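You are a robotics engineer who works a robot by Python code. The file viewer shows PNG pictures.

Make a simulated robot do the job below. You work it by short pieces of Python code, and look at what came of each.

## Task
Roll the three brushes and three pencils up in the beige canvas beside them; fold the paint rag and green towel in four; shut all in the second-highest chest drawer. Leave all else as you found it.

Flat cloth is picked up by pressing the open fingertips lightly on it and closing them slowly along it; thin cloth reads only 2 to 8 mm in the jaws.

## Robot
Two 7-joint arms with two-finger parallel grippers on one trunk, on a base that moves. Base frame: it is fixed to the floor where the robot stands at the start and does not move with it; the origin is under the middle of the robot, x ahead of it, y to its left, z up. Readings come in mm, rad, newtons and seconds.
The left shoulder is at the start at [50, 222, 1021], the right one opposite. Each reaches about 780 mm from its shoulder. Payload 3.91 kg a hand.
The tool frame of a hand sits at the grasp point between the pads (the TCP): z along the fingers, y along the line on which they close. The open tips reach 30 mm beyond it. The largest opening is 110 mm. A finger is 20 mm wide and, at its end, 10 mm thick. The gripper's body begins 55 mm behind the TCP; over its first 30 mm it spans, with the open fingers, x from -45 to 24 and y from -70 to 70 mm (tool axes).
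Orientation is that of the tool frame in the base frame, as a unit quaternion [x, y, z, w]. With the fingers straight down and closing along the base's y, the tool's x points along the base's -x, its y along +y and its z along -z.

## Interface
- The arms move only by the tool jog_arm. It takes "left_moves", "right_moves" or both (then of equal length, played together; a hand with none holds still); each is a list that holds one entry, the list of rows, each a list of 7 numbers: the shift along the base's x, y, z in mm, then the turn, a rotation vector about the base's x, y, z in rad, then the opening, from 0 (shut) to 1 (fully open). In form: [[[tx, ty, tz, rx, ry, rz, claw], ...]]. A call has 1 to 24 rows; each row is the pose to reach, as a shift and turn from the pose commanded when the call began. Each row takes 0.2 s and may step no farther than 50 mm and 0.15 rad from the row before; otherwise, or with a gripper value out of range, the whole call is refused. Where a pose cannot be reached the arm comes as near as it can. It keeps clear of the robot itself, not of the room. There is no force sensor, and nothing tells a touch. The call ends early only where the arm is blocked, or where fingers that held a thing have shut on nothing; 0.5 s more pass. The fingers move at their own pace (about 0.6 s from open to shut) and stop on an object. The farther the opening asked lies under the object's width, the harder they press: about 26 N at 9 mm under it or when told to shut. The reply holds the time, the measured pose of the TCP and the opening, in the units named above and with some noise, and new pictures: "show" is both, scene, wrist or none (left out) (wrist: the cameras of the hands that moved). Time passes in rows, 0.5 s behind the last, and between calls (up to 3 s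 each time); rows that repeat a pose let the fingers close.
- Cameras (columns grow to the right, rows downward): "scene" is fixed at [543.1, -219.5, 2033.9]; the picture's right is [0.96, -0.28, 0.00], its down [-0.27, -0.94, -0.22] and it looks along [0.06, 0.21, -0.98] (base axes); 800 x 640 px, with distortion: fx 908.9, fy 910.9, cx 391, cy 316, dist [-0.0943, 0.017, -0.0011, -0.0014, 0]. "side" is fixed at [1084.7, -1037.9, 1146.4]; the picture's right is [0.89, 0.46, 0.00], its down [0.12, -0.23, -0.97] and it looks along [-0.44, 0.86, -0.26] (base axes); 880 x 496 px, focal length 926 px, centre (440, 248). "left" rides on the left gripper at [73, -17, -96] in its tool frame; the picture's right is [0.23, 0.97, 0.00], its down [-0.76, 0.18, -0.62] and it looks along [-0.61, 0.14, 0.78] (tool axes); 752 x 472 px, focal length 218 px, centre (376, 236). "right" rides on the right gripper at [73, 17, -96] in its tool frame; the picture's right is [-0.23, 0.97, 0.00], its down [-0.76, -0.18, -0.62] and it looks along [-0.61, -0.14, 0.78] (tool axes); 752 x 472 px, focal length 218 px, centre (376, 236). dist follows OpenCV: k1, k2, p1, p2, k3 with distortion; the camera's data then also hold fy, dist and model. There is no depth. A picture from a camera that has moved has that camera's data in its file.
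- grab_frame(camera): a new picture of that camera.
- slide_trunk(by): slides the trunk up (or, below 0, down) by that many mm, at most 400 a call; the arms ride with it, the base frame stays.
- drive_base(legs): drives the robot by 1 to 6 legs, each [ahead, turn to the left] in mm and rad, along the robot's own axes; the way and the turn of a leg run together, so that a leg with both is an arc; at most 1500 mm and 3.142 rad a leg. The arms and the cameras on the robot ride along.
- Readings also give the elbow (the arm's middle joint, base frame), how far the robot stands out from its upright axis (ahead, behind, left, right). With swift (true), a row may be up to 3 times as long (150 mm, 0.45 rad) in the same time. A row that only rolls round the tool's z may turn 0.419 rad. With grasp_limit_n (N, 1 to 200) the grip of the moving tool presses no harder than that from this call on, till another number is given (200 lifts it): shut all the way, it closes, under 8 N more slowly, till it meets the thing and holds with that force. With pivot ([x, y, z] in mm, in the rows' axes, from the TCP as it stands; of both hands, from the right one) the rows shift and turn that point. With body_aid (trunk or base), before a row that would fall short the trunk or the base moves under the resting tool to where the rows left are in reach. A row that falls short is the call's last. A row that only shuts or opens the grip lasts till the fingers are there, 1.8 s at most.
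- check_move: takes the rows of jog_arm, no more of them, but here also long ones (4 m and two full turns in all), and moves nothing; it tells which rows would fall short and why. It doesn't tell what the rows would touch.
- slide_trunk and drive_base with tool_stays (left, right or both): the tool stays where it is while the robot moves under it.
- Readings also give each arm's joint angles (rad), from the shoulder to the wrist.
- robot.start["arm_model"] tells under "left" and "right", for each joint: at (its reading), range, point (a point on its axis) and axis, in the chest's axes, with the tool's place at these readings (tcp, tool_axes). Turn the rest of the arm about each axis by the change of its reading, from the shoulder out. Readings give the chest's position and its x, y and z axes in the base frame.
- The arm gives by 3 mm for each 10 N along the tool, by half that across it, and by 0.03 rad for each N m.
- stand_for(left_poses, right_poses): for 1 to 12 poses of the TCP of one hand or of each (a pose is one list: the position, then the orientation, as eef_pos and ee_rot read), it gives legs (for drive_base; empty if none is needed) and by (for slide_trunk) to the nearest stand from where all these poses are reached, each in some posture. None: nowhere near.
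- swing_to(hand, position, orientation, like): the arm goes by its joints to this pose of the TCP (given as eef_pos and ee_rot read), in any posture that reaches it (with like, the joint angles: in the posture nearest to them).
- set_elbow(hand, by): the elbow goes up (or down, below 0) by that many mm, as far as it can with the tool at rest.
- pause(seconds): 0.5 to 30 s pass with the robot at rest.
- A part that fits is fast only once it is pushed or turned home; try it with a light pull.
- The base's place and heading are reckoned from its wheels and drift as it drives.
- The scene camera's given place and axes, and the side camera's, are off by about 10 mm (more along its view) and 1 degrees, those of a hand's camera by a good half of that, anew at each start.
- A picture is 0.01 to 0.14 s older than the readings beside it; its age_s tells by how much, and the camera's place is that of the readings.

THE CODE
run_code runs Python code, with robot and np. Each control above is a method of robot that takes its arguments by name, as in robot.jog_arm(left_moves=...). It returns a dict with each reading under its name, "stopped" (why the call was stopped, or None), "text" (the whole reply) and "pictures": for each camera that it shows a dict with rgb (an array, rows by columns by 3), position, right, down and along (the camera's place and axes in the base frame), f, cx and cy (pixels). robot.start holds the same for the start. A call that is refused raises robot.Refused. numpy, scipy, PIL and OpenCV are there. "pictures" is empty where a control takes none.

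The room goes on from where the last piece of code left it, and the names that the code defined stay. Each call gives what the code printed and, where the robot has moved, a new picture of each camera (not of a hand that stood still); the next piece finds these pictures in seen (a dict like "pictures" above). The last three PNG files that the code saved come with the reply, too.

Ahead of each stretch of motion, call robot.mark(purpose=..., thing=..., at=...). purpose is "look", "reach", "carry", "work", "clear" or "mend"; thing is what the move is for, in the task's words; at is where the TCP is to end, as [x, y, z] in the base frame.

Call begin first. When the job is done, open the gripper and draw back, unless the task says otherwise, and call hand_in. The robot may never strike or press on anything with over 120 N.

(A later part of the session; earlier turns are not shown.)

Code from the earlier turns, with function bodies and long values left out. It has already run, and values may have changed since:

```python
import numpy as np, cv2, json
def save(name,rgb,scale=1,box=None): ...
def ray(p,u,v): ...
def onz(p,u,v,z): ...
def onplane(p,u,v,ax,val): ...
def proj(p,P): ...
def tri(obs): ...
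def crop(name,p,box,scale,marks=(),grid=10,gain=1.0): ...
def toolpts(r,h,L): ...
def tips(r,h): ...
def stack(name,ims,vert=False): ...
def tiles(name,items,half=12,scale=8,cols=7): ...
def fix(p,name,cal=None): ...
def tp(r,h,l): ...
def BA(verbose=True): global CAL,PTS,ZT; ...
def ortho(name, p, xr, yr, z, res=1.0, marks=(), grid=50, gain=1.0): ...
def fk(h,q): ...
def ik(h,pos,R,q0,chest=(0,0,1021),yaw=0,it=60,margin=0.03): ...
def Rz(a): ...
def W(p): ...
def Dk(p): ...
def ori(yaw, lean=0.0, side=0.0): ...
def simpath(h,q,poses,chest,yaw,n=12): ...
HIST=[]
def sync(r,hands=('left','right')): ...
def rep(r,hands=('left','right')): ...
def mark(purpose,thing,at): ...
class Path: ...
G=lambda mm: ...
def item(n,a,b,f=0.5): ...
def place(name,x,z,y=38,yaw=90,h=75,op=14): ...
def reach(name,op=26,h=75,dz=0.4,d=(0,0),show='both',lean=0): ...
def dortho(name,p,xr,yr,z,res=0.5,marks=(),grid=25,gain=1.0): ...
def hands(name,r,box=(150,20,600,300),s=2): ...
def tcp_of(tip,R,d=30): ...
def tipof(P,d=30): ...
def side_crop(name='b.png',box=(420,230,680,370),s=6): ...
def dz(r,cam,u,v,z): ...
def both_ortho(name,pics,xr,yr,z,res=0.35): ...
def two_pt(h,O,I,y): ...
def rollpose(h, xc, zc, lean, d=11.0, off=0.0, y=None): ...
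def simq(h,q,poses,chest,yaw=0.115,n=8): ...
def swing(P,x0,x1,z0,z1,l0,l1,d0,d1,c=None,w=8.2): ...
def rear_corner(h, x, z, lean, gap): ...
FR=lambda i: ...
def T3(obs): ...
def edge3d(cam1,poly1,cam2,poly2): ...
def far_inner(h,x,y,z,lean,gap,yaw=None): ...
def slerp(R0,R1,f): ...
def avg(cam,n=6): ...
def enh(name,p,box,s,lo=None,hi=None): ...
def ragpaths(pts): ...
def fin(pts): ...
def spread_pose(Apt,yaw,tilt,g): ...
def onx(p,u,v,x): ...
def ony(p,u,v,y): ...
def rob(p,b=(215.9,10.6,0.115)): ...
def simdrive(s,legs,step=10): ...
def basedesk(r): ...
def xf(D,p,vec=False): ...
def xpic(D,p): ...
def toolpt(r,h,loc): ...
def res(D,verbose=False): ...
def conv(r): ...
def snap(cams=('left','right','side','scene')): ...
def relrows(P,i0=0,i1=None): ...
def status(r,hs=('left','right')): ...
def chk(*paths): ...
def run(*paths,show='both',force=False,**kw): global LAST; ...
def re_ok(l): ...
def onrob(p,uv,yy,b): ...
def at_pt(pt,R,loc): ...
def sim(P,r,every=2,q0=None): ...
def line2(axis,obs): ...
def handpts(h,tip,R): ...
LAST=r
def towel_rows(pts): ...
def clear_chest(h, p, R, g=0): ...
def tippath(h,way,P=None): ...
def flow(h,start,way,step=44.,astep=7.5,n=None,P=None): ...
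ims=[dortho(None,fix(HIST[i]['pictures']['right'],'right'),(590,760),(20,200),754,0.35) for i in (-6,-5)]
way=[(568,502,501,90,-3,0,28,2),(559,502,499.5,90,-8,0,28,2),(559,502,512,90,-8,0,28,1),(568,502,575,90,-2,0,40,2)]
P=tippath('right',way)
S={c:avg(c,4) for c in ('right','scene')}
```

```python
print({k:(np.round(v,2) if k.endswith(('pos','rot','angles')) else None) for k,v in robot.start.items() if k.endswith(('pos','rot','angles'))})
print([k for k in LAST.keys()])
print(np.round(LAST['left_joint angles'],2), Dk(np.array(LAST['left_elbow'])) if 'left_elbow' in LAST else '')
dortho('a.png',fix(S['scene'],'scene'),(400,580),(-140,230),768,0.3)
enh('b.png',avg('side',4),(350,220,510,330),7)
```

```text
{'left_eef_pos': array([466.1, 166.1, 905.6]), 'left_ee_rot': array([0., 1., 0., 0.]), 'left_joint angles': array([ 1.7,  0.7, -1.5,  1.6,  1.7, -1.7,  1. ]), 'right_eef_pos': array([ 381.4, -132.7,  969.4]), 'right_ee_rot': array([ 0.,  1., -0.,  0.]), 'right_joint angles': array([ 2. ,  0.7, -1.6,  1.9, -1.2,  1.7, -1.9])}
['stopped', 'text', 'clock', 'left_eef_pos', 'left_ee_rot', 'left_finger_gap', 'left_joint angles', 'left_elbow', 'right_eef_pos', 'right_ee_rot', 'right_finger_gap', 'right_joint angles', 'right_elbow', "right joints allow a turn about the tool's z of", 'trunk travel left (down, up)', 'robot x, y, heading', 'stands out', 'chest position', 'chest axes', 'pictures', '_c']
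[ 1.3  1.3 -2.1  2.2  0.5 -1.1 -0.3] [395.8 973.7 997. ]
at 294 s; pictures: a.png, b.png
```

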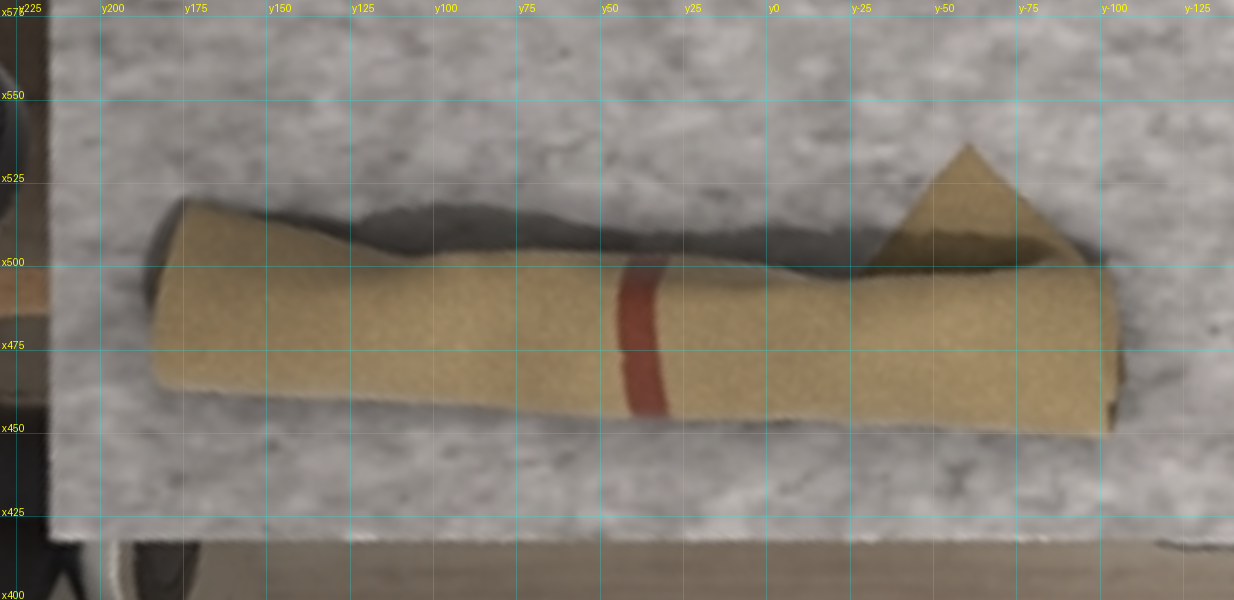

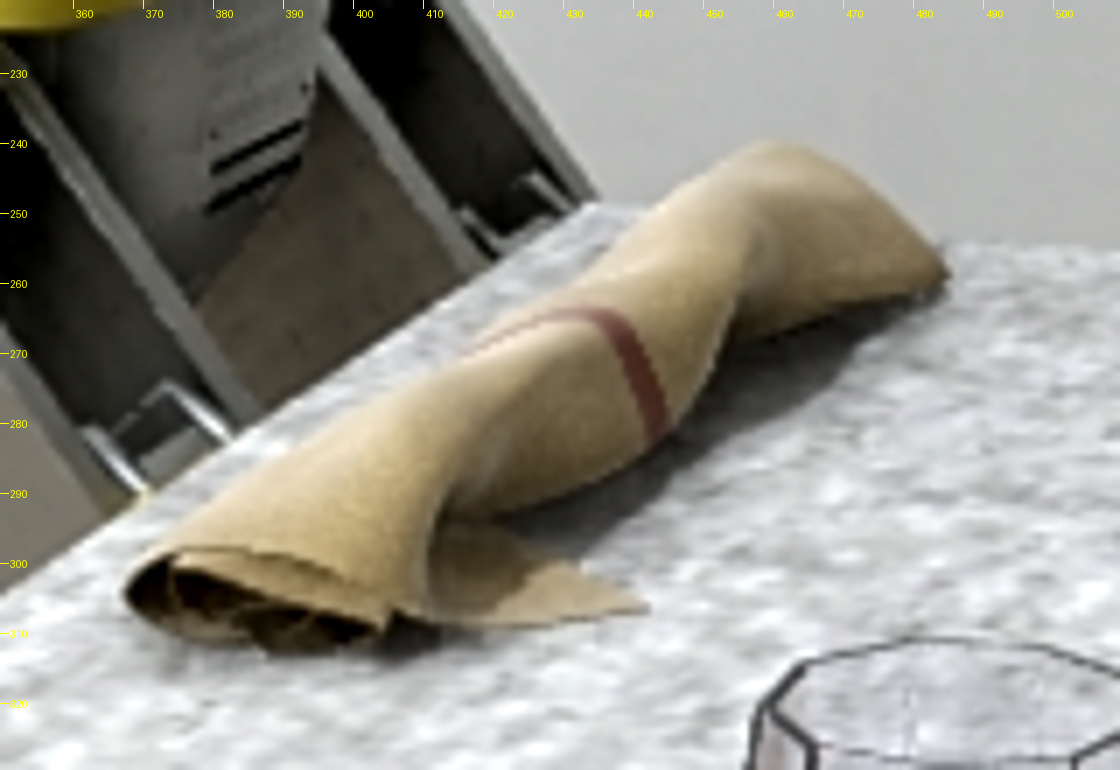

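```python
sd=8
PR=flow('right',(568,502,575,90,-2,0,40),[(560,485,680,90,0,3,50),(535,340,815,89,0,sd,66),(492,130,835,87,0,sd,76),(480,34,800,87,0,sd,76)])
print(len(PR.rows)); q=sim(PR,LAST,1)
P2=flow('right',(480,34,800,87,0,sd,76),[(480,34,753,87,0,sd,76)],n=2); q=sim(P2,LAST,1,q)
P3=flow('right',(480,34,753,87,0,sd,0),[(485,50,820,88,0,sd,0),(540,300,845,90,0,sd,0),(570,540,790,90,0,sd,0),(575,575,680,90,-3,sd,0),(578,575,515,90,-8,sd,0)]); q=sim(P3,LAST,2,q)
print('left')
PL=flow('left',(592,812,632,-90,20,12,14),[(590,820,740,-90,10,8,30),(600,820,860,-90,3,3,50),(625,810,930,-90,0,0,60)])
print(len(PL.rows)); sim(PL,LAST,1)
for p,R,c in PL.rows: print(p.round(),clear_chest('left',p,R,c*110))
print(robot.start['arm_model']['left'].keys() if isinstance(robot.start['arm_model']['left'],dict) else robot.start['arm_model']['left'])
```

```text
16
[567. 501. 628.] 0.0 [1.1, 0.13, -1.77, 1.6, 1.11, -1.34, -0.03] elbow [547.0, 221.0, 891.0]
[564. 494. 670.] 0.0 [1.17, 0.19, -1.73, 1.75, 1.14, -1.39, 0.02] elbow [554.0, 204.0, 910.0]
[560. 484. 708.] 0.0 [1.22, 0.24, -1.68, 1.87, 1.19, -1.44, 0.06] elbow [558.0, 187.0, 927.0]
[556. 467. 743.] 0.0 [1.27, 0.32, -1.62, 1.98, 1.25, -1.48, 0.07] elbow [557.0, 165.0, 944.0]
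[551. 440. 778.] 0.0 [1.32, 0.44, -1.56, 2.11, 1.33, -1.51, 0.07] elbow [551.0, 133.0, 962.0]
[546. 405. 809.] 0.1 [1.37, 0.58, -1.49, 2.22, 1.41, -1.53, 0.04] elbow [535.0, 95.0, 979.0]
[540. 368. 833.] 0.1 [1.4, 0.73, -1.43, 2.31, 1.5, -1.54, -0.03] elbow [509.0, 57.0, 993.0]
[534. 332. 846.] 0.1 [1.42, 0.89, -1.39, 2.37, 1.56, -1.54, -0.11] elbow [478.0, 24.0, 1002.0]
[527. 294. 852.] 0.1 [1.42, 1.05, -1.36, 2.42, 1.61, -1.54, -0.21] elbow [439.0, -5.0, 1009.0]
[518. 254. 857.] 0.1 [1.42, 1.24, -1.33, 2.46, 1.66, -1.54, -0.36] elbow [389.0, -30.0, 1016.0]
[508. 211. 861.] 0.1 [1.41, 1.43, -1.31, 2.46, 1.71, -1.53, -0.53] elbow [335.0, -45.0, 1025.0]
[499. 168. 864.] 0.1 [1.41, 1.61, -1.31, 2.43, 1.75, -1.53, -0.72] elbow [284.0, -49.0, 1033.0]
[492. 127. 865.] 0.1 [1.41, 1.74, -1.32, 2.37, 1.77, -1.53, -0.91] elbow [244.0, -47.0, 1039.0]
[487.  88. 857.] 0.1 [1.39, 1.84, -1.36, 2.3, 1.76, -1.51, -1.09] elbow [217.0, -41.0, 1044.0]
[482.  49. 840.] 0.1 [1.37, 1.9, -1.42, 2.2, 1.73, -1.46, -1.25] elbow [200.0, -37.0, 1048.0]
[480.  30. 830.] 0.0 [1.35, 1.92, -1.45, 2.15, 1.72, -1.43, -1.33] elbow [195.0, -35.0, 1049.0]
[480.  30. 806.] 0.0 [1.32, 1.9, -1.51, 2.14, 1.68, -1.35, -1.34] elbow [199.0, -36.0, 1050.0]
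[480.  30. 783.] 0.0 [1.29, 1.88, -1.57, 2.13, 1.64, -1.27, -1.34] elbow [205.0, -38.0, 1049.0]
[485.  44. 848.] 0.2 [1.37, 1.89, -1.39, 2.18, 1.75, -1.49, -1.28] elbow [201.0, -37.0, 1048.0]
[499. 100. 864.] 0.1 [1.4, 1.77, -1.33, 2.29, 1.77, -1.54, -1.06] elbow [236.0, -45.0, 1041.0]
[520. 194. 872.] 0.3 [1.42, 1.45, -1.28, 2.39, 1.75, -1.57, -0.65] elbow [329.0, -46.0, 1027.0]
[539. 290. 875.] 0.3 [1.46, 1.04, -1.31, 2.37, 1.69, -1.59, -0.27] elbow [442.0, -4.0, 1016.0]
[552. 383. 868.] 0.2 [1.48, 0.67, -1.37, 2.25, 1.61, -1.59, -0.03] elbow [524.0, 72.0, 1011.0]
[563. 476. 848.] 0.2 [1.47, 0.33, -1.45, 2.03, 1.51, -1.55, 0.09] elbow [569.0, 163.0, 1002.0]
[570. 537. 818.] 0.1 [1.43, 0.12, -1.51, 1.83, 1.43, -1.51, 0.1] elbow [578.0, 223.0, 988.0]
[575. 568. 739.] 0.1 [1.29, 0.02, -1.63, 1.63, 1.32, -1.38, 0.02] elbow [571.0, 254.0, 946.0]
[579. 571. 652.] 0.2 [1.14, -0.02, -1.73, 1.43, 1.26, -1.24, -0.11] elbow [554.0, 266.0, 904.0]
[582. 571. 566.] 0.2 [0.99, -0.1, -1.79, 1.12, 1.26, -1.11, -0.3] elbow [529.0, 289.0, 864.0]
left
9
[582. 808. 679.] 0.0 [1.4, 1.36, -2.1, 2.23, 0.65, -1.1, -0.36] elbow [385.0, 978.0, 1006.0]
[583. 813. 717.] 0.1 [1.51, 1.43, -2.04, 2.27, 0.87, -1.18, -0.52] elbow [367.0, 983.0, 1017.0]
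[584. 815. 755.] 0.1 [1.6, 1.48, -1.97, 2.28, 1.07, -1.29, -0.65] elbow [355.0, 986.0, 1023.0]
[586. 816. 793.] 0.1 [1.69, 1.5, -1.89, 2.27, 1.25, -1.4, -0.73] elbow [350.0, 987.0, 1028.0]
[590. 817. 832.] 0.1 [1.77, 1.49, -1.82, 2.24, 1.41, -1.52, -0.79] elbow [351.0, 987.0, 1033.0]
[595. 818. 870.] 0.1 [1.85, 1.47, -1.75, 2.18, 1.55, -1.63, -0.83] elbow [357.0, 985.0, 1040.0]
[602. 818. 907.] 0.0 [1.91, 1.42, -1.69, 2.1, 1.67, -1.73, -0.86] elbow [368.0, 982.0, 1048.0]
[617. 813. 943.] 0.1 [1.96, 1.34, -1.65, 1.99, 1.76, -1.81, -0.87] elbow [388.0, 976.0, 1061.0]
[625. 810. 960.] 0.0 [1.98, 1.3, -1.63, 1.93, 1.8, -1.84, -0.88] elbow [400.0, 971.0, 1068.0]
[582. 808. 679.] {'top': 65.0, 'lid': 56.0, 'knob': 38.0, 'front': 78.0, 'side': 61.0, 'floor': 151.0}
[583. 813. 717.] {'top': 59.0, 'lid': 44.0, 'knob': 41.0, 'front': 96.0, 'side': 94.0, 'floor': 189.0}
[584. 815. 755.] {'top': 63.0, 'lid': 41.0, 'knob': 42.0, 'front': 123.0, 'side': 131.0, 'floor': 228.0}
[586. 816. 793.] {'top': 63.0, 'lid': 46.0, 'knob': 63.0, 'front': 156.0, 'side': 168.0, 'floor': 266.0}
[590. 817. 832.] {'top': 62.0, 'lid': 42.0, 'knob': 94.0, 'front': 192.0, 'side': 207.0, 'floor': 306.0}
[595. 818. 870.] {'top': 79.0, 'lid': 55.0, 'knob': 129.0, 'front': 230.0, 'side': 245.0, 'floor': 345.0}
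[602. 818. 907.] {'top': 106.0, 'lid': 83.0, 'knob': 164.0, 'front': 267.0, 'side': 282.0, 'floor': 383.0}
[617. 813. 943.] {'top': 135.0, 'lid': 114.0, 'knob': 198.0, 'front': 305.0, 'side': 319.0, 'floor': 420.0}
[625. 810. 960.] {'top': 151.0, 'lid': 131.0, 'knob': 214.0, 'front': 325.0, 'side': 337.0, 'floor': 438.0}
dict_keys(['at', 'range', 'point', 'axis', 'slides', 'tcp', 'tool_axes'])
at 294 s; pictures: none, as the robot has not moved
```

```python
print(np.round(robot.start['arm_model']['right']['range'],2).tolist())
PR=flow('right',(568,502,575,90,-2,0,40),[(566,485,680,90,-2,3,50),(555,345,808,89,-3,sd,66),(505,130,828,87,-1,sd,76),(480,34,800,87,0,sd,76)])
print(len(PR.rows)); q=sim(PR,LAST,2)
for p,R,c in PR.rows[:10]: print(p.round(),clear_chest('right',p,R,c*110))
PL=flow('left',(592,812,632,-90,20,12,14),[(590,800,740,-90,4,8,30),(603,785,860,-90,0,3,50),(630,770,935,-90,0,0,60)])
print(len(PL.rows)); sim(PL,LAST,1)
for p,R,c in PL.rows: print(p.round(),clear_chest('left',p,R,c*110))
chk(PR,PL)
```

```text
[[-1.15, 2.97], [-0.4, 2.57], [-2.57, 2.57], [0.03, 2.51], [-2.86, 2.86], [-2.01, 2.01], [-3.0, 3.0]]
16
[568. 494. 670.] 0.1 [1.17, 0.19, -1.72, 1.72, 1.18, -1.39, -0.01] elbow [554.0, 205.0, 910.0]
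[566. 467. 743.] 0.1 [1.27, 0.32, -1.61, 1.93, 1.3, -1.47, 0.01] elbow [558.0, 165.0, 944.0]
[562. 403. 808.] 0.2 [1.37, 0.58, -1.48, 2.14, 1.47, -1.52, -0.05] elbow [534.0, 94.0, 978.0]
[555. 329. 840.] 0.2 [1.4, 0.87, -1.4, 2.26, 1.6, -1.55, -0.2] elbow [482.0, 28.0, 999.0]
[539. 251. 851.] 0.2 [1.4, 1.19, -1.35, 2.35, 1.67, -1.55, -0.42] elbow [403.0, -24.0, 1012.0]
[516. 167. 857.] 0.2 [1.39, 1.54, -1.33, 2.36, 1.73, -1.54, -0.73] elbow [304.0, -49.0, 1029.0]
[496.  87. 852.] 0.2 [1.37, 1.8, -1.36, 2.27, 1.75, -1.51, -1.08] elbow [228.0, -44.0, 1043.0]
[480.  30. 830.] 0.1 [1.34, 1.92, -1.44, 2.15, 1.73, -1.43, -1.33] elbow [196.0, -35.0, 1050.0]
[569. 501. 628.] {'top': 54.0, 'lid': 44.0, 'knob': 22.0, 'front': 25.0, 'side': 102.0, 'floor': 104.0}
[568. 494. 670.] {'top': 55.0, 'lid': 40.0, 'knob': 25.0, 'front': 43.0, 'side': 106.0, 'floor': 146.0}
[567. 484. 708.] {'top': 57.0, 'lid': 42.0, 'knob': 38.0, 'front': 69.0, 'side': 119.0, 'floor': 184.0}
[566. 467. 743.] {'top': 61.0, 'lid': 44.0, 'knob': 46.0, 'front': 101.0, 'side': 135.0, 'floor': 218.0}
[564. 438. 777.] {'top': 70.0, 'lid': 54.0, 'knob': 55.0, 'front': 134.0, 'side': 156.0, 'floor': 252.0}
[562. 403. 808.] {'top': 76.0, 'lid': 56.0, 'knob': 88.0, 'front': 163.0, 'side': 180.0, 'floor': 282.0}
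[559. 365. 830.] {'top': 82.0, 'lid': 65.0, 'knob': 125.0, 'front': 185.0, 'side': 202.0, 'floor': 304.0}
[555. 329. 840.] {'top': 88.0, 'lid': 69.0, 'knob': 157.0, 'front': 195.0, 'side': 216.0, 'floor': 314.0}
[548. 292. 846.] {'top': 101.0, 'lid': 77.0, 'knob': 191.0, 'front': 205.0, 'side': 230.0, 'floor': 320.0}
[539. 251. 851.] {'top': 128.0, 'lid': 102.0, 'knob': 230.0, 'front': 220.0, 'side': 250.0, 'floor': 325.0}
9
[583. 804. 679.] 0.0 [1.41, 1.33, -2.1, 2.22, 0.7, -1.12, -0.37] elbow [392.0, 975.0, 1005.0]
[585. 801. 718.] 0.1 [1.53, 1.35, -2.03, 2.23, 0.99, -1.25, -0.52] elbow [390.0, 977.0, 1017.0]
[587. 797. 757.] 0.1 [1.62, 1.36, -1.96, 2.22, 1.21, -1.37, -0.62] elbow [389.0, 977.0, 1026.0]
[589. 793. 796.] 0.1 [1.71, 1.37, -1.89, 2.22, 1.36, -1.47, -0.67] elbow [386.0, 978.0, 1034.0]
[594. 790. 835.] 0.0 [1.79, 1.36, -1.83, 2.2, 1.51, -1.57, -0.71] elbow [388.0, 977.0, 1042.0]
[600. 786. 873.] 0.0 [1.86, 1.34, -1.77, 2.15, 1.63, -1.65, -0.73] elbow [393.0, 975.0, 1051.0]
[608. 780. 911.] 0.0 [1.92, 1.3, -1.71, 2.1, 1.73, -1.72, -0.74] elbow [402.0, 971.0, 1061.0]
[622. 774. 947.] 0.0 [1.98, 1.23, -1.67, 2.0, 1.81, -1.78, -0.75] elbow [416.0, 964.0, 1074.0]
[630. 770. 965.] 0.0 [2.0, 1.2, -1.65, 1.95, 1.84, -1.81, -0.76] elbow [424.0, 959.0, 1081.0]
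[583. 804. 679.] {'top': 62.0, 'lid': 53.0, 'knob': 35.0, 'front': 79.0, 'side': 64.0, 'floor': 152.0}
[585. 801. 718.] {'top': 52.0, 'lid': 37.0, 'knob': 36.0, 'front': 97.0, 'side': 101.0, 'floor': 192.0}
[587. 797. 757.] {'top': 53.0, 'lid': 31.0, 'knob': 35.0, 'front': 126.0, 'side': 140.0, 'floor': 232.0}
[589. 793. 796.] {'top': 60.0, 'lid': 42.0, 'knob': 58.0, 'front': 160.0, 'side': 178.0, 'floor': 271.0}
[594. 790. 835.] {'top': 60.0, 'lid': 40.0, 'knob': 91.0, 'front': 198.0, 'side': 217.0, 'floor': 311.0}
[600. 786. 873.] {'top': 78.0, 'lid': 54.0, 'knob': 128.0, 'front': 236.0, 'side': 256.0, 'floor': 350.0}
[608. 780. 911.] {'top': 107.0, 'lid': 84.0, 'knob': 165.0, 'front': 273.0, 'side': 294.0, 'floor': 388.0}
[622. 774. 947.] {'top': 138.0, 'lid': 118.0, 'knob': 201.0, 'front': 312.0, 'side': 330.0, 'floor': 425.0}
[630. 770. 965.] {'top': 155.0, 'lid': 136.0, 'knob': 219.0, 'front': 331.0, 'side': 349.0, 'floor': 443.0}
check 16 rows: every row is in reach
at 294 s; pictures: scene, side
```

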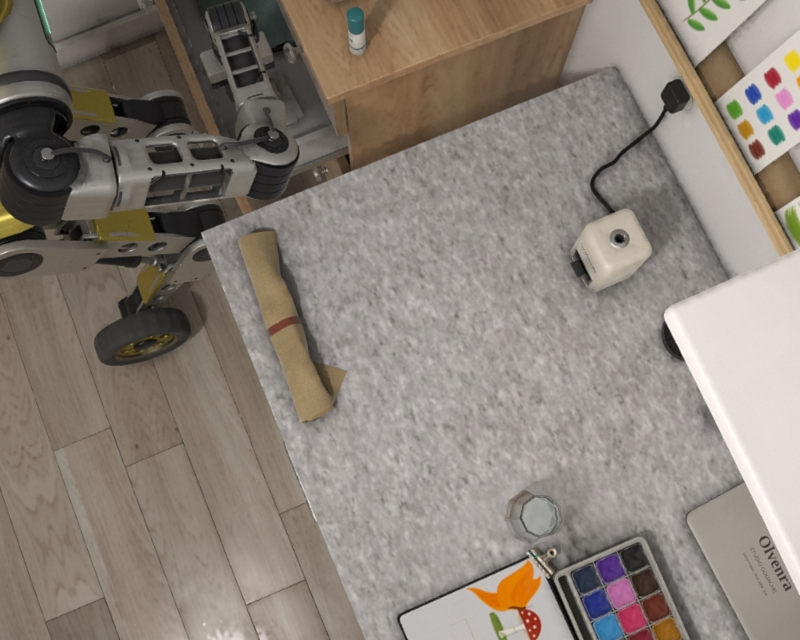

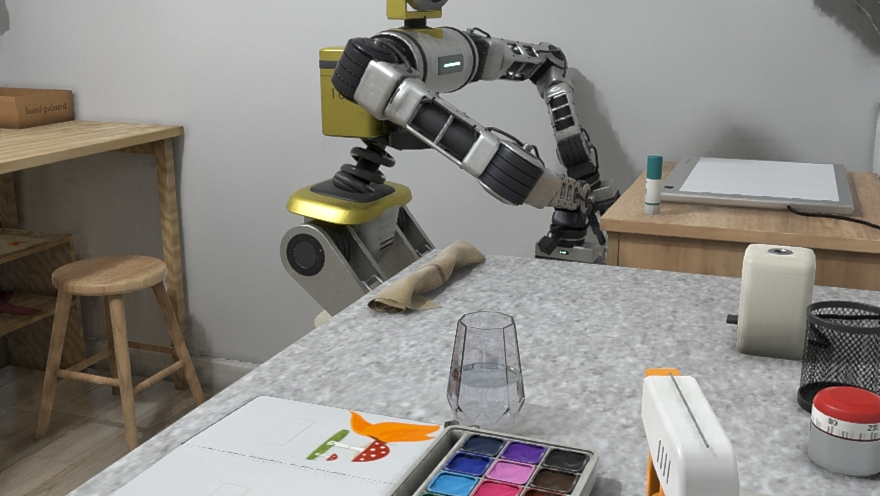

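```python
PR=flow('right',(568,502,575,90,-2,0,40),[(566,485,680,90,-2,3,50),(555,345,808,89,-3,6,66),(508,130,828,87,-1,4,76),(480,34,797,87,0,0,76)])
q=sim(PR,LAST,2)
P2=flow('right',(480,34,797,87,0,0,76),[(480,34,753,87,0,0,76)],n=2); q=sim(P2,LAST,1,q)
P3=flow('right',(480,34,753,87,0,0,0),[(488,45,815,88,0,0,0),(545,200,840,89,-2,0,0),(570,400,840,90,-2,0,0),(572,550,780,90,-2,0,0),(575,575,680,90,-3,0,0),(578,575,515,90,-8,0,0)]); q=sim(P3,LAST,2,q)
PL=flow('left',(592,812,632,-90,20,12,14),[(590,800,740,-90,4,8,30),(603,785,860,-90,0,3,60),(630,770,935,-90,0,0,80)],n=12)
mark('reach','canvas roll',W(PR.p))
r=run(PR,PL)
S={c:avg(c,4) for c in ('right','scene','left')}
dortho('a.png',fix(S['right'],'right'),(400,580),(-140,230),768,0.3)
dortho('b.png',fix(S['scene'],'scene'),(480,720),(380,760),500,0.33,gain=1.5)
```

```text
[568. 494. 670.] 0.1 [1.17, 0.19, -1.72, 1.72, 1.18, -1.39, -0.02] elbow [554.0, 204.0, 910.0]
[566. 467. 742.] 0.1 [1.28, 0.31, -1.61, 1.92, 1.3, -1.48, 0.01] elbow [558.0, 167.0, 945.0]
[562. 404. 807.] 0.2 [1.37, 0.56, -1.49, 2.13, 1.47, -1.55, -0.04] elbow [538.0, 100.0, 980.0]
[555. 331. 840.] 0.2 [1.42, 0.84, -1.41, 2.25, 1.59, -1.58, -0.18] elbow [489.0, 34.0, 1000.0]
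[540. 253. 851.] 0.2 [1.42, 1.15, -1.36, 2.34, 1.65, -1.59, -0.38] elbow [413.0, -20.0, 1013.0]
[519. 169. 857.] 0.2 [1.42, 1.49, -1.34, 2.37, 1.69, -1.59, -0.68] elbow [318.0, -48.0, 1027.0]
[498.  90. 851.] 0.2 [1.39, 1.76, -1.37, 2.31, 1.66, -1.56, -1.0] elbow [240.0, -46.0, 1040.0]
[480.  34. 827.] 0.1 [1.35, 1.89, -1.45, 2.24, 1.57, -1.46, -1.2] elbow [202.0, -37.0, 1048.0]
[480.  34. 805.] 0.0 [1.32, 1.88, -1.51, 2.23, 1.52, -1.39, -1.19] elbow [206.0, -38.0, 1048.0]
[480.  34. 783.] 0.0 [1.29, 1.86, -1.56, 2.22, 1.47, -1.31, -1.18] elbow [211.0, -40.0, 1048.0]
[488.  45. 845.] 0.1 [1.38, 1.85, -1.39, 2.25, 1.61, -1.53, -1.17] elbow [212.0, -40.0, 1045.0]
[518. 112. 864.] 0.2 [1.41, 1.61, -1.32, 2.3, 1.65, -1.65, -0.88] elbow [283.0, -49.0, 1033.0]
[547. 206. 870.] 0.3 [1.44, 1.23, -1.31, 2.31, 1.67, -1.72, -0.51] elbow [391.0, -29.0, 1020.0]
[562. 292. 870.] 0.2 [1.47, 0.9, -1.34, 2.25, 1.65, -1.74, -0.24] elbow [477.0, 22.0, 1014.0]
[570. 378. 870.] 0.2 [1.49, 0.57, -1.38, 2.12, 1.63, -1.73, -0.05] elbow [540.0, 96.0, 1013.0]
[572. 468. 858.] 0.2 [1.49, 0.26, -1.43, 1.93, 1.58, -1.7, 0.06] elbow [574.0, 182.0, 1009.0]
[573. 545. 817.] 0.1 [1.44, 0.01, -1.52, 1.69, 1.48, -1.63, 0.07] elbow [580.0, 256.0, 990.0]
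[576. 572. 740.] 0.1 [1.31, -0.09, -1.64, 1.52, 1.36, -1.51, 0.02] elbow [570.0, 285.0, 953.0]
[578. 575. 653.] 0.2 [1.16, -0.13, -1.75, 1.33, 1.28, -1.37, -0.09] elbow [553.0, 297.0, 910.0]
[581. 575. 567.] 0.0 [1.0, -0.21, -1.82, 1.0, 1.26, -1.22, -0.28] elbow [525.0, 322.0, 869.0]
check 16 rows: every row is in reach
right desk [480.1  33.9 826.3] err [ 0.1 -0.1 -0.7] rot 0.006 gap 76.7 q [1.34, 1.89, -1.44, 2.24, 1.57, -1.46, -1.2] elbow [ 203.  -37. 1049.]
left desk [630.1 769.8 964.3] err [ 0.1 -0.2 -0.7] rot 0.006 gap 79.9 q [2.01, 1.19, -1.66, 1.95, 1.84, -1.81, -0.76] elbow [ 424.  958. 1083.]
t 298.3 stopped None base [244.737, 470.745, -0.033] chest z 1029.6
at 298 s; pictures: scene, right, left, side, a.png, b.png
```

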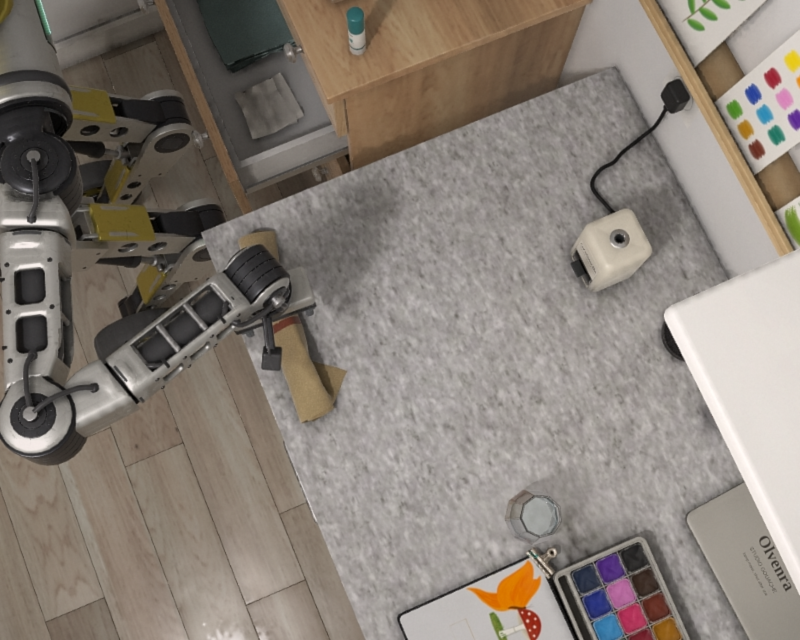

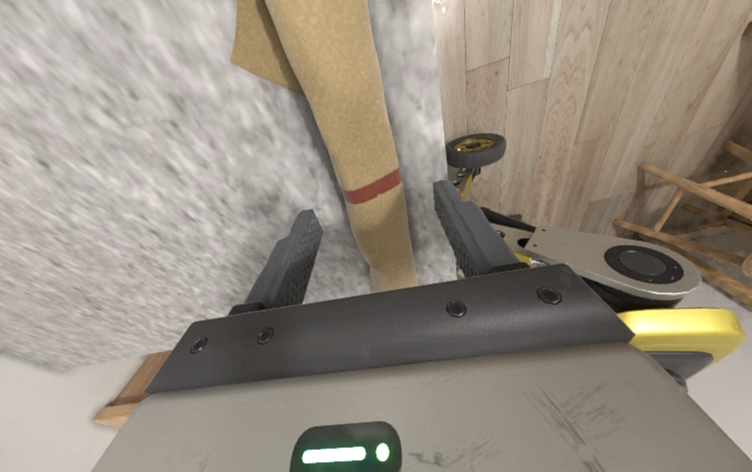

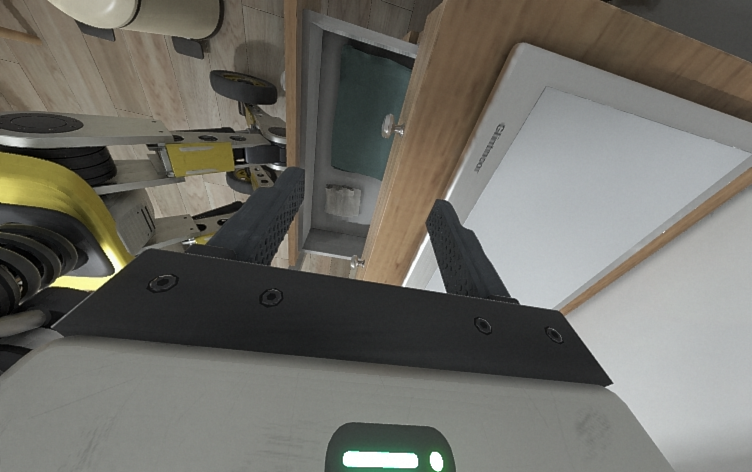

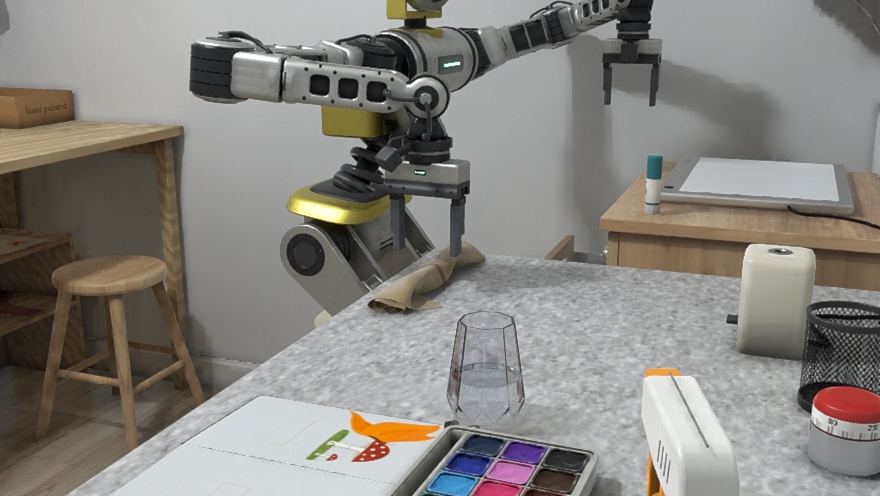

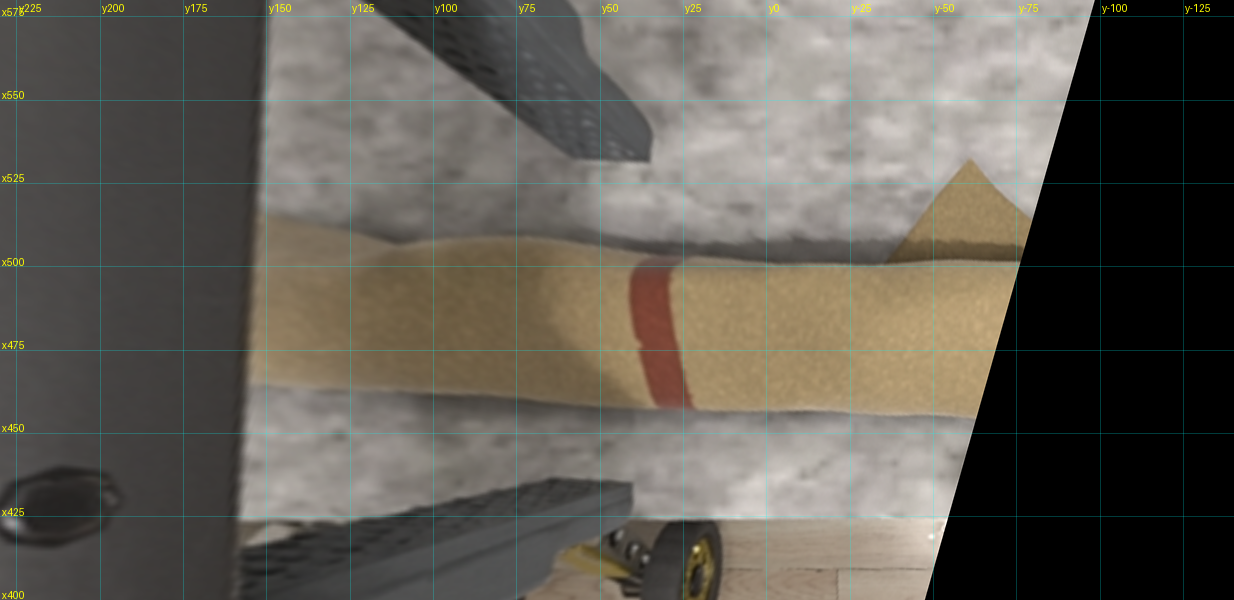

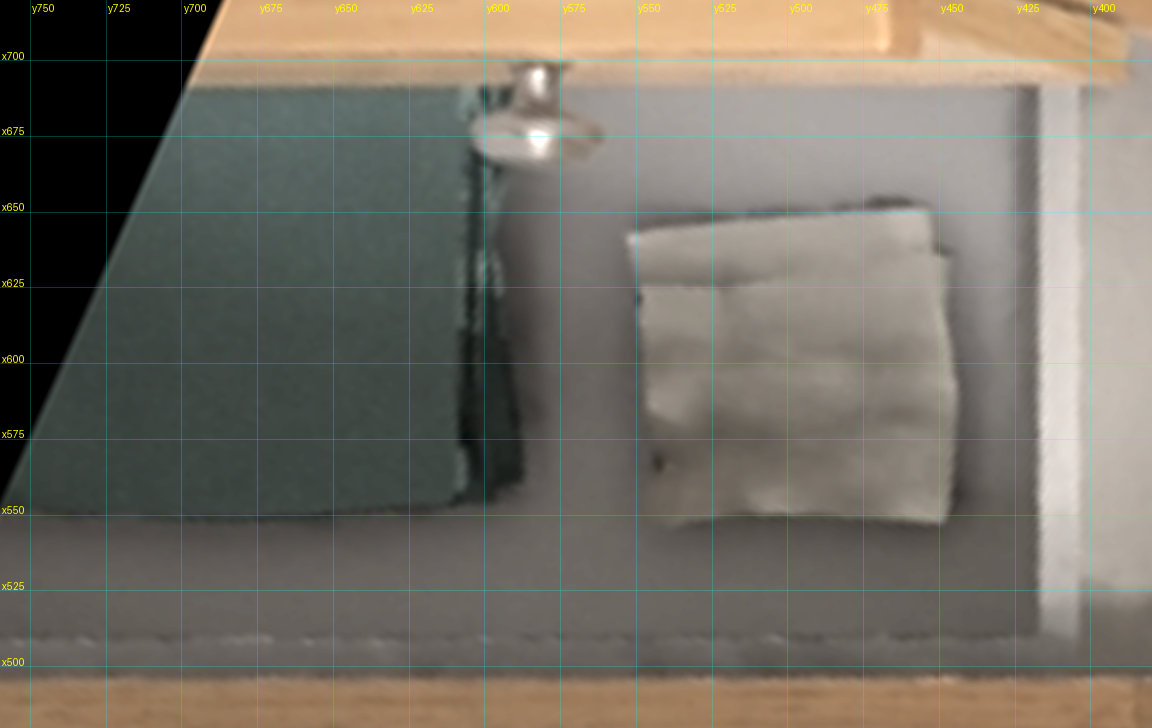

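```python
mark('reach','canvas roll',W((481,33,782.6)))
P=flow('right',(480,34,797,87,0,0,76),[(481,33,752.6,87,0,0,74)],n=3)
P.hold(1,0.0); P.hold(1,0.0)
r=run(P,grasp_limit_n=14)
print(r['right_finger_gap'])
S={c:avg(c,3) for c in ('right','side')}
enh('a.png',S['side'],(350,200,510,330),6)
```

```text
check 5 rows: every row is in reach
right desk [480.6  33.4 782.6] err [-0.4  0.4  0. ] rot 0.006 gap 19.1 q [1.26, 1.86, -1.54, 2.22, 1.48, -1.31, -1.18] elbow [ 213.  -40. 1050.]
t 302.1 stopped None base [244.737, 470.745, -0.033] chest z 1029.7
19.1
at 303 s; pictures: scene, right, side, a.png
```

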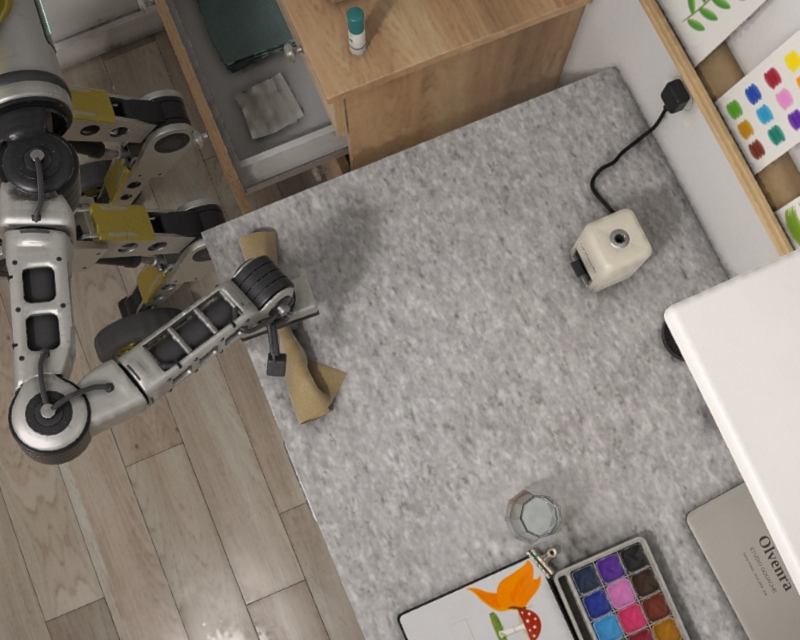

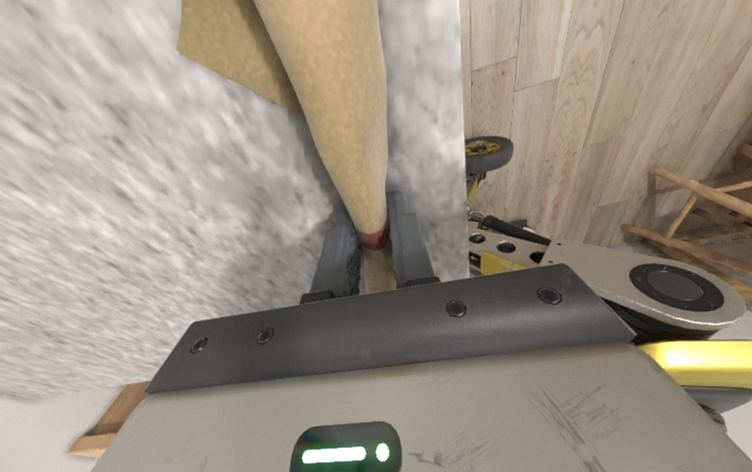

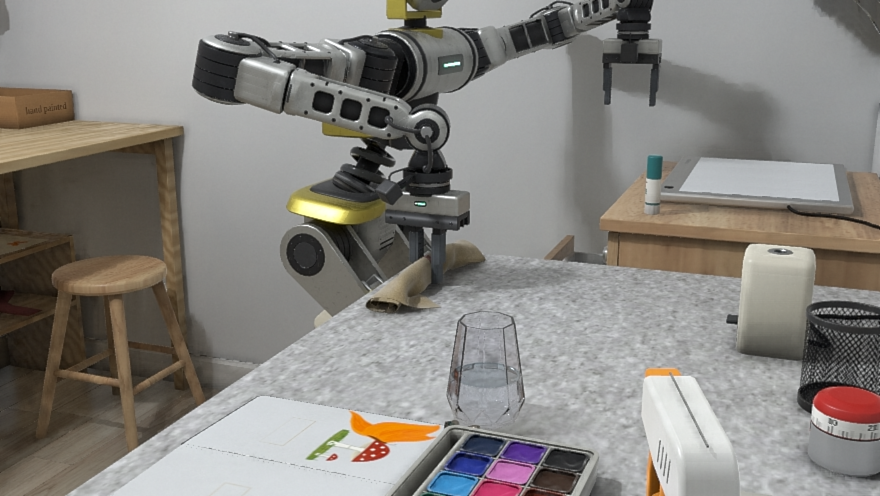

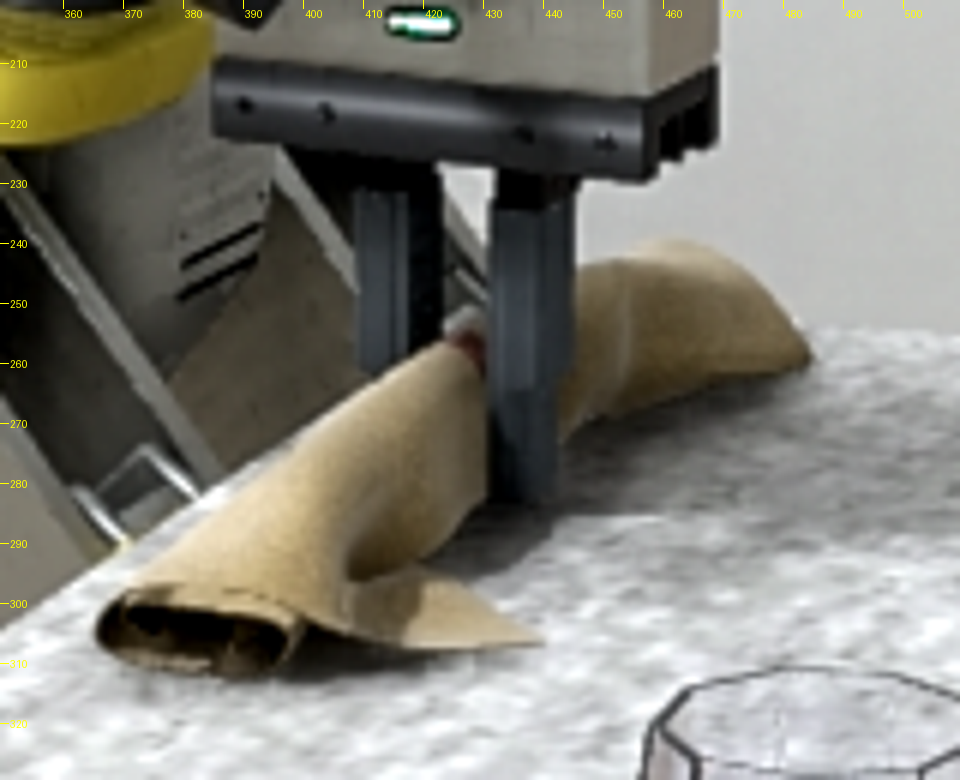

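```python
mark('carry','canvas roll',W(tcp_of((580,573,515),ori(90,-8,0))))
P=flow('right',(481,33,752.6,87,0,0,0),[(483,35,785,87,0,0,0),(497,55,822,88,-1,0,0)],n=5)
r=run(P)
S={c:avg(c,3) for c in ('right','side','scene')}
enh('a.png',S['side'],(350,150,530,330),5)
dortho('b.png',fix(S['scene'],'scene'),(420,600),(-120,250),835,0.3)
```

```text
check 5 rows: every row is in reach
right desk [497.5  55.  851.8] err [ 0.   0.  -0.2] rot 0.007 gap 18.0 q [1.34, 1.79, -1.32, 2.24, 1.63, -1.58, -1.11] elbow [ 231.  -44. 1045.]
t 305.5 stopped None base [244.737, 470.745, -0.033] chest z 1029.7
at 307 s; pictures: scene, right, side, a.png, b.png
```

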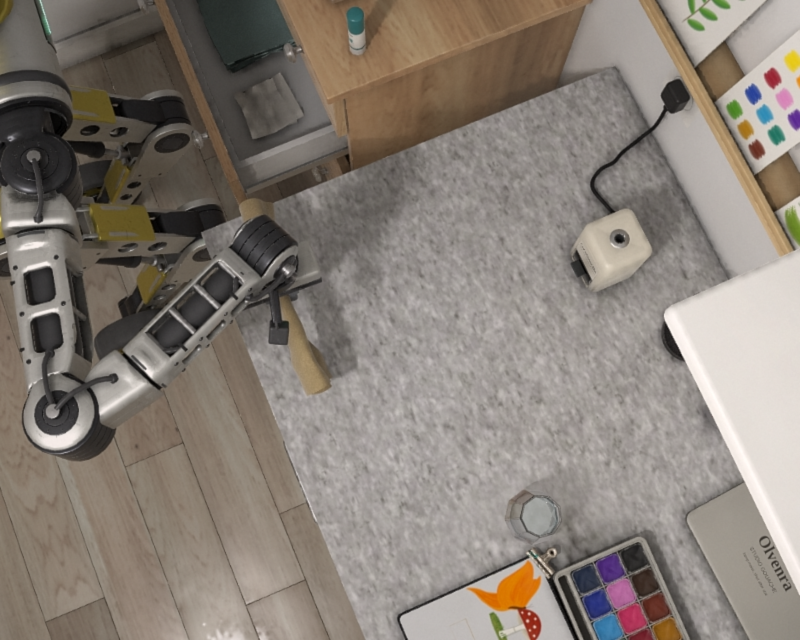

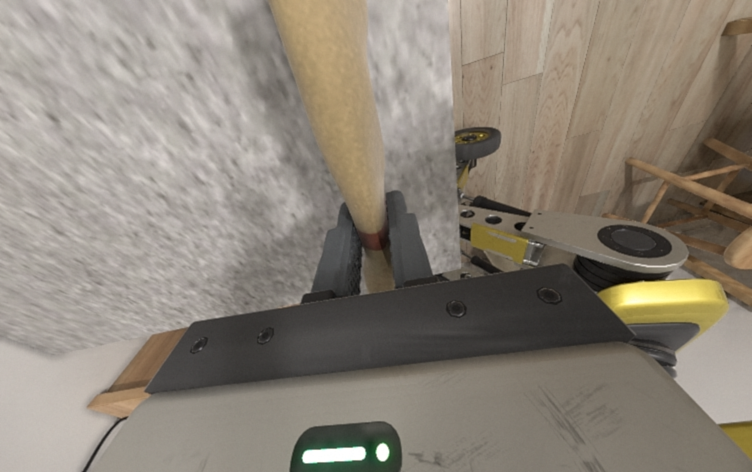

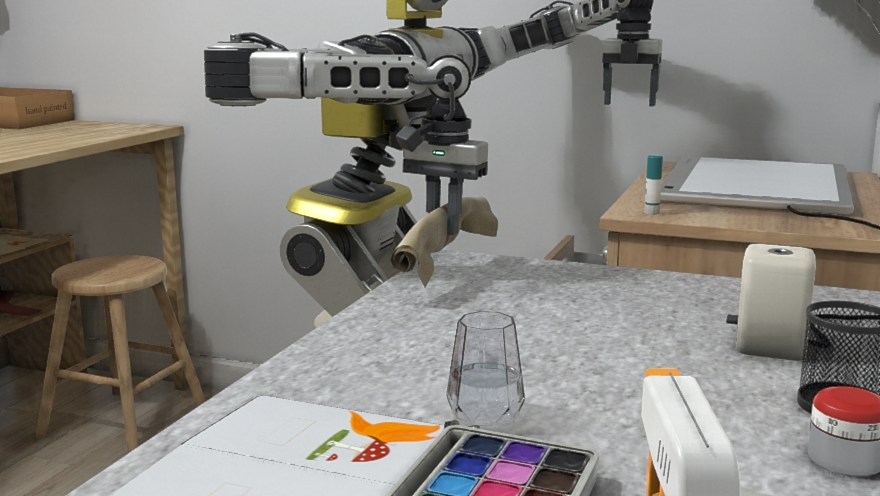

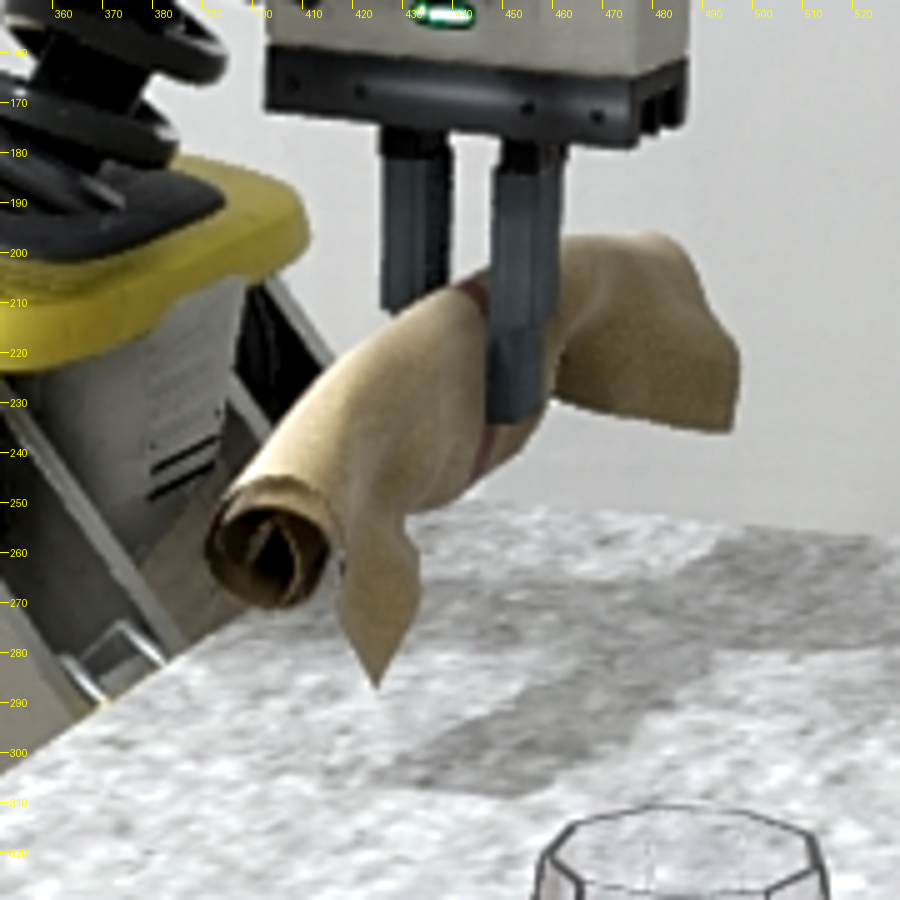

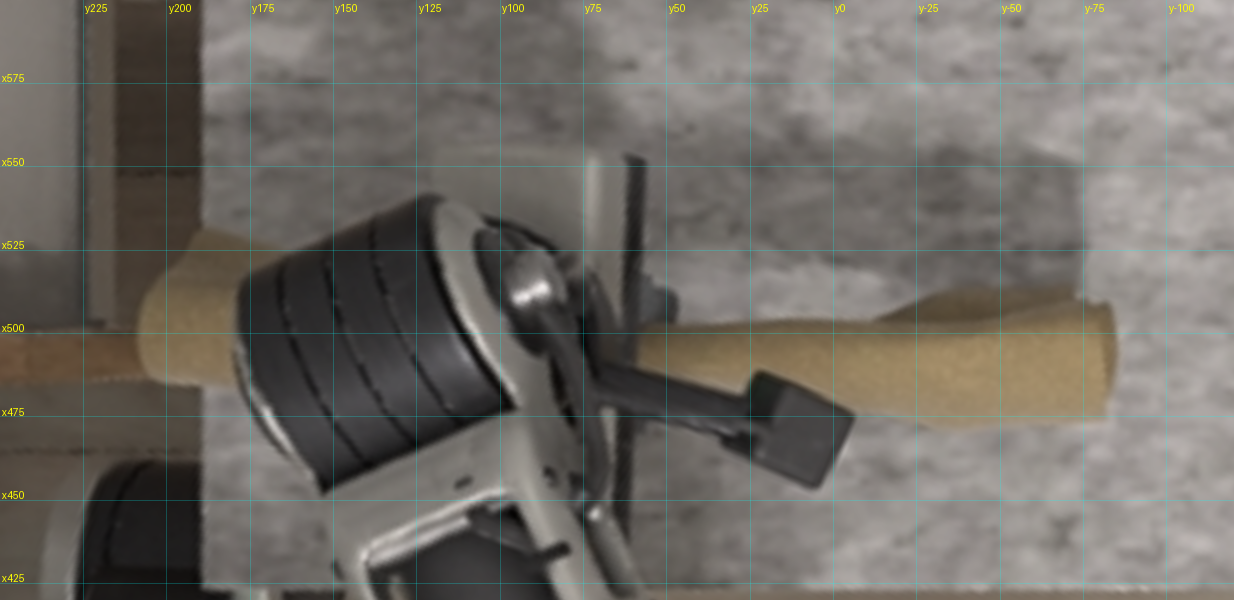

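```python
P=flow('right',(497,55,822,88,-1,0,0),[(543,200,838,89,-2,0,0),(560,390,822,90,-2,0,0),(556,535,715,90,-2,0,0),(552,568,600,90,-3,0,0),(556,570,556,90,-4,0,0)],step=40)
P=flow('right',(556,570,556,90,-4,0,0),[(566,570,528,90,-5,0,0),(577,570,509,90,-6.5,0,0)],n=4,P=P)
print(len(P.rows)); sim(P,LAST,3)
for p,R,c in P.rows[8:]: print(p.round(),clear_chest('right',p,R,18))
chk(P)
```

```text
23
[532. 145. 865.] 0.3 [1.37, 1.47, -1.26, 2.3, 1.65, -1.69, -0.74] elbow [323.0, -47.0, 1026.0]
[552. 258. 866.] 0.0 [1.41, 1.04, -1.28, 2.3, 1.64, -1.75, -0.33] elbow [443.0, -3.0, 1008.0]
[561. 372. 855.] 0.0 [1.42, 0.6, -1.36, 2.17, 1.58, -1.74, -0.04] elbow [534.0, 90.0, 996.0]
[560. 478. 808.] 0.0 [1.36, 0.23, -1.48, 1.94, 1.43, -1.68, 0.09] elbow [571.0, 191.0, 971.0]
[556. 547. 720.] 0.0 [1.22, 0.0, -1.64, 1.66, 1.25, -1.53, 0.07] elbow [564.0, 258.0, 927.0]
[555. 570. 605.] 0.0 [1.03, -0.11, -1.78, 1.32, 1.13, -1.33, -0.07] elbow [535.0, 294.0, 875.0]
[567. 570. 561.] 0.1 [0.95, -0.17, -1.8, 1.1, 1.14, -1.24, -0.2] elbow [521.0, 309.0, 858.0]
[561. 372. 855.] {'top': 110.0, 'lid': 90.0, 'knob': 149.0, 'front': 213.0, 'side': 229.0, 'floor': 332.0}
[561. 407. 848.] {'top': 108.0, 'lid': 88.0, 'knob': 129.0, 'front': 206.0, 'side': 222.0, 'floor': 325.0}
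[560. 443. 832.] {'top': 104.0, 'lid': 86.0, 'knob': 109.0, 'front': 190.0, 'side': 211.0, 'floor': 309.0}
[560. 478. 808.] {'top': 99.0, 'lid': 80.0, 'knob': 93.0, 'front': 167.0, 'side': 199.0, 'floor': 285.0}
[558. 509. 780.] {'top': 86.0, 'lid': 62.0, 'knob': 78.0, 'front': 140.0, 'side': 190.0, 'floor': 257.0}
[557. 531. 751.] {'top': 72.0, 'lid': 53.0, 'knob': 76.0, 'front': 112.0, 'side': 182.0, 'floor': 228.0}
[556. 547. 720.] {'top': 69.0, 'lid': 53.0, 'knob': 72.0, 'front': 82.0, 'side': 175.0, 'floor': 197.0}
[554. 559. 682.] {'top': 68.0, 'lid': 53.0, 'knob': 56.0, 'front': 50.0, 'side': 170.0, 'floor': 159.0}
[554. 567. 643.] {'top': 68.0, 'lid': 57.0, 'knob': 59.0, 'front': 28.0, 'side': 161.0, 'floor': 120.0}
[555. 570. 605.] {'top': 65.0, 'lid': 52.0, 'knob': 58.0, 'front': 23.0, 'side': 133.0, 'floor': 82.0}
[558. 570. 586.] {'top': 61.0, 'lid': 46.0, 'knob': 56.0, 'front': 20.0, 'side': 121.0, 'floor': 62.0}
[561. 570. 577.] {'top': 58.0, 'lid': 42.0, 'knob': 55.0, 'front': 23.0, 'side': 116.0, 'floor': 54.0}
[567. 570. 561.] {'top': 48.0, 'lid': 33.0, 'knob': 52.0, 'front': 20.0, 'side': 107.0, 'floor': 37.0}
[575. 570. 546.] {'top': 36.0, 'lid': 22.0, 'knob': 46.0, 'front': 20.0, 'side': 96.0, 'floor': 22.0}
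[580. 570. 539.] {'top': 28.0, 'lid': 20.0, 'knob': 41.0, 'front': 22.0, 'side': 92.0, 'floor': 14.0}
check 23 rows: every row is in reach
at 310 s; pictures: scene, side
```

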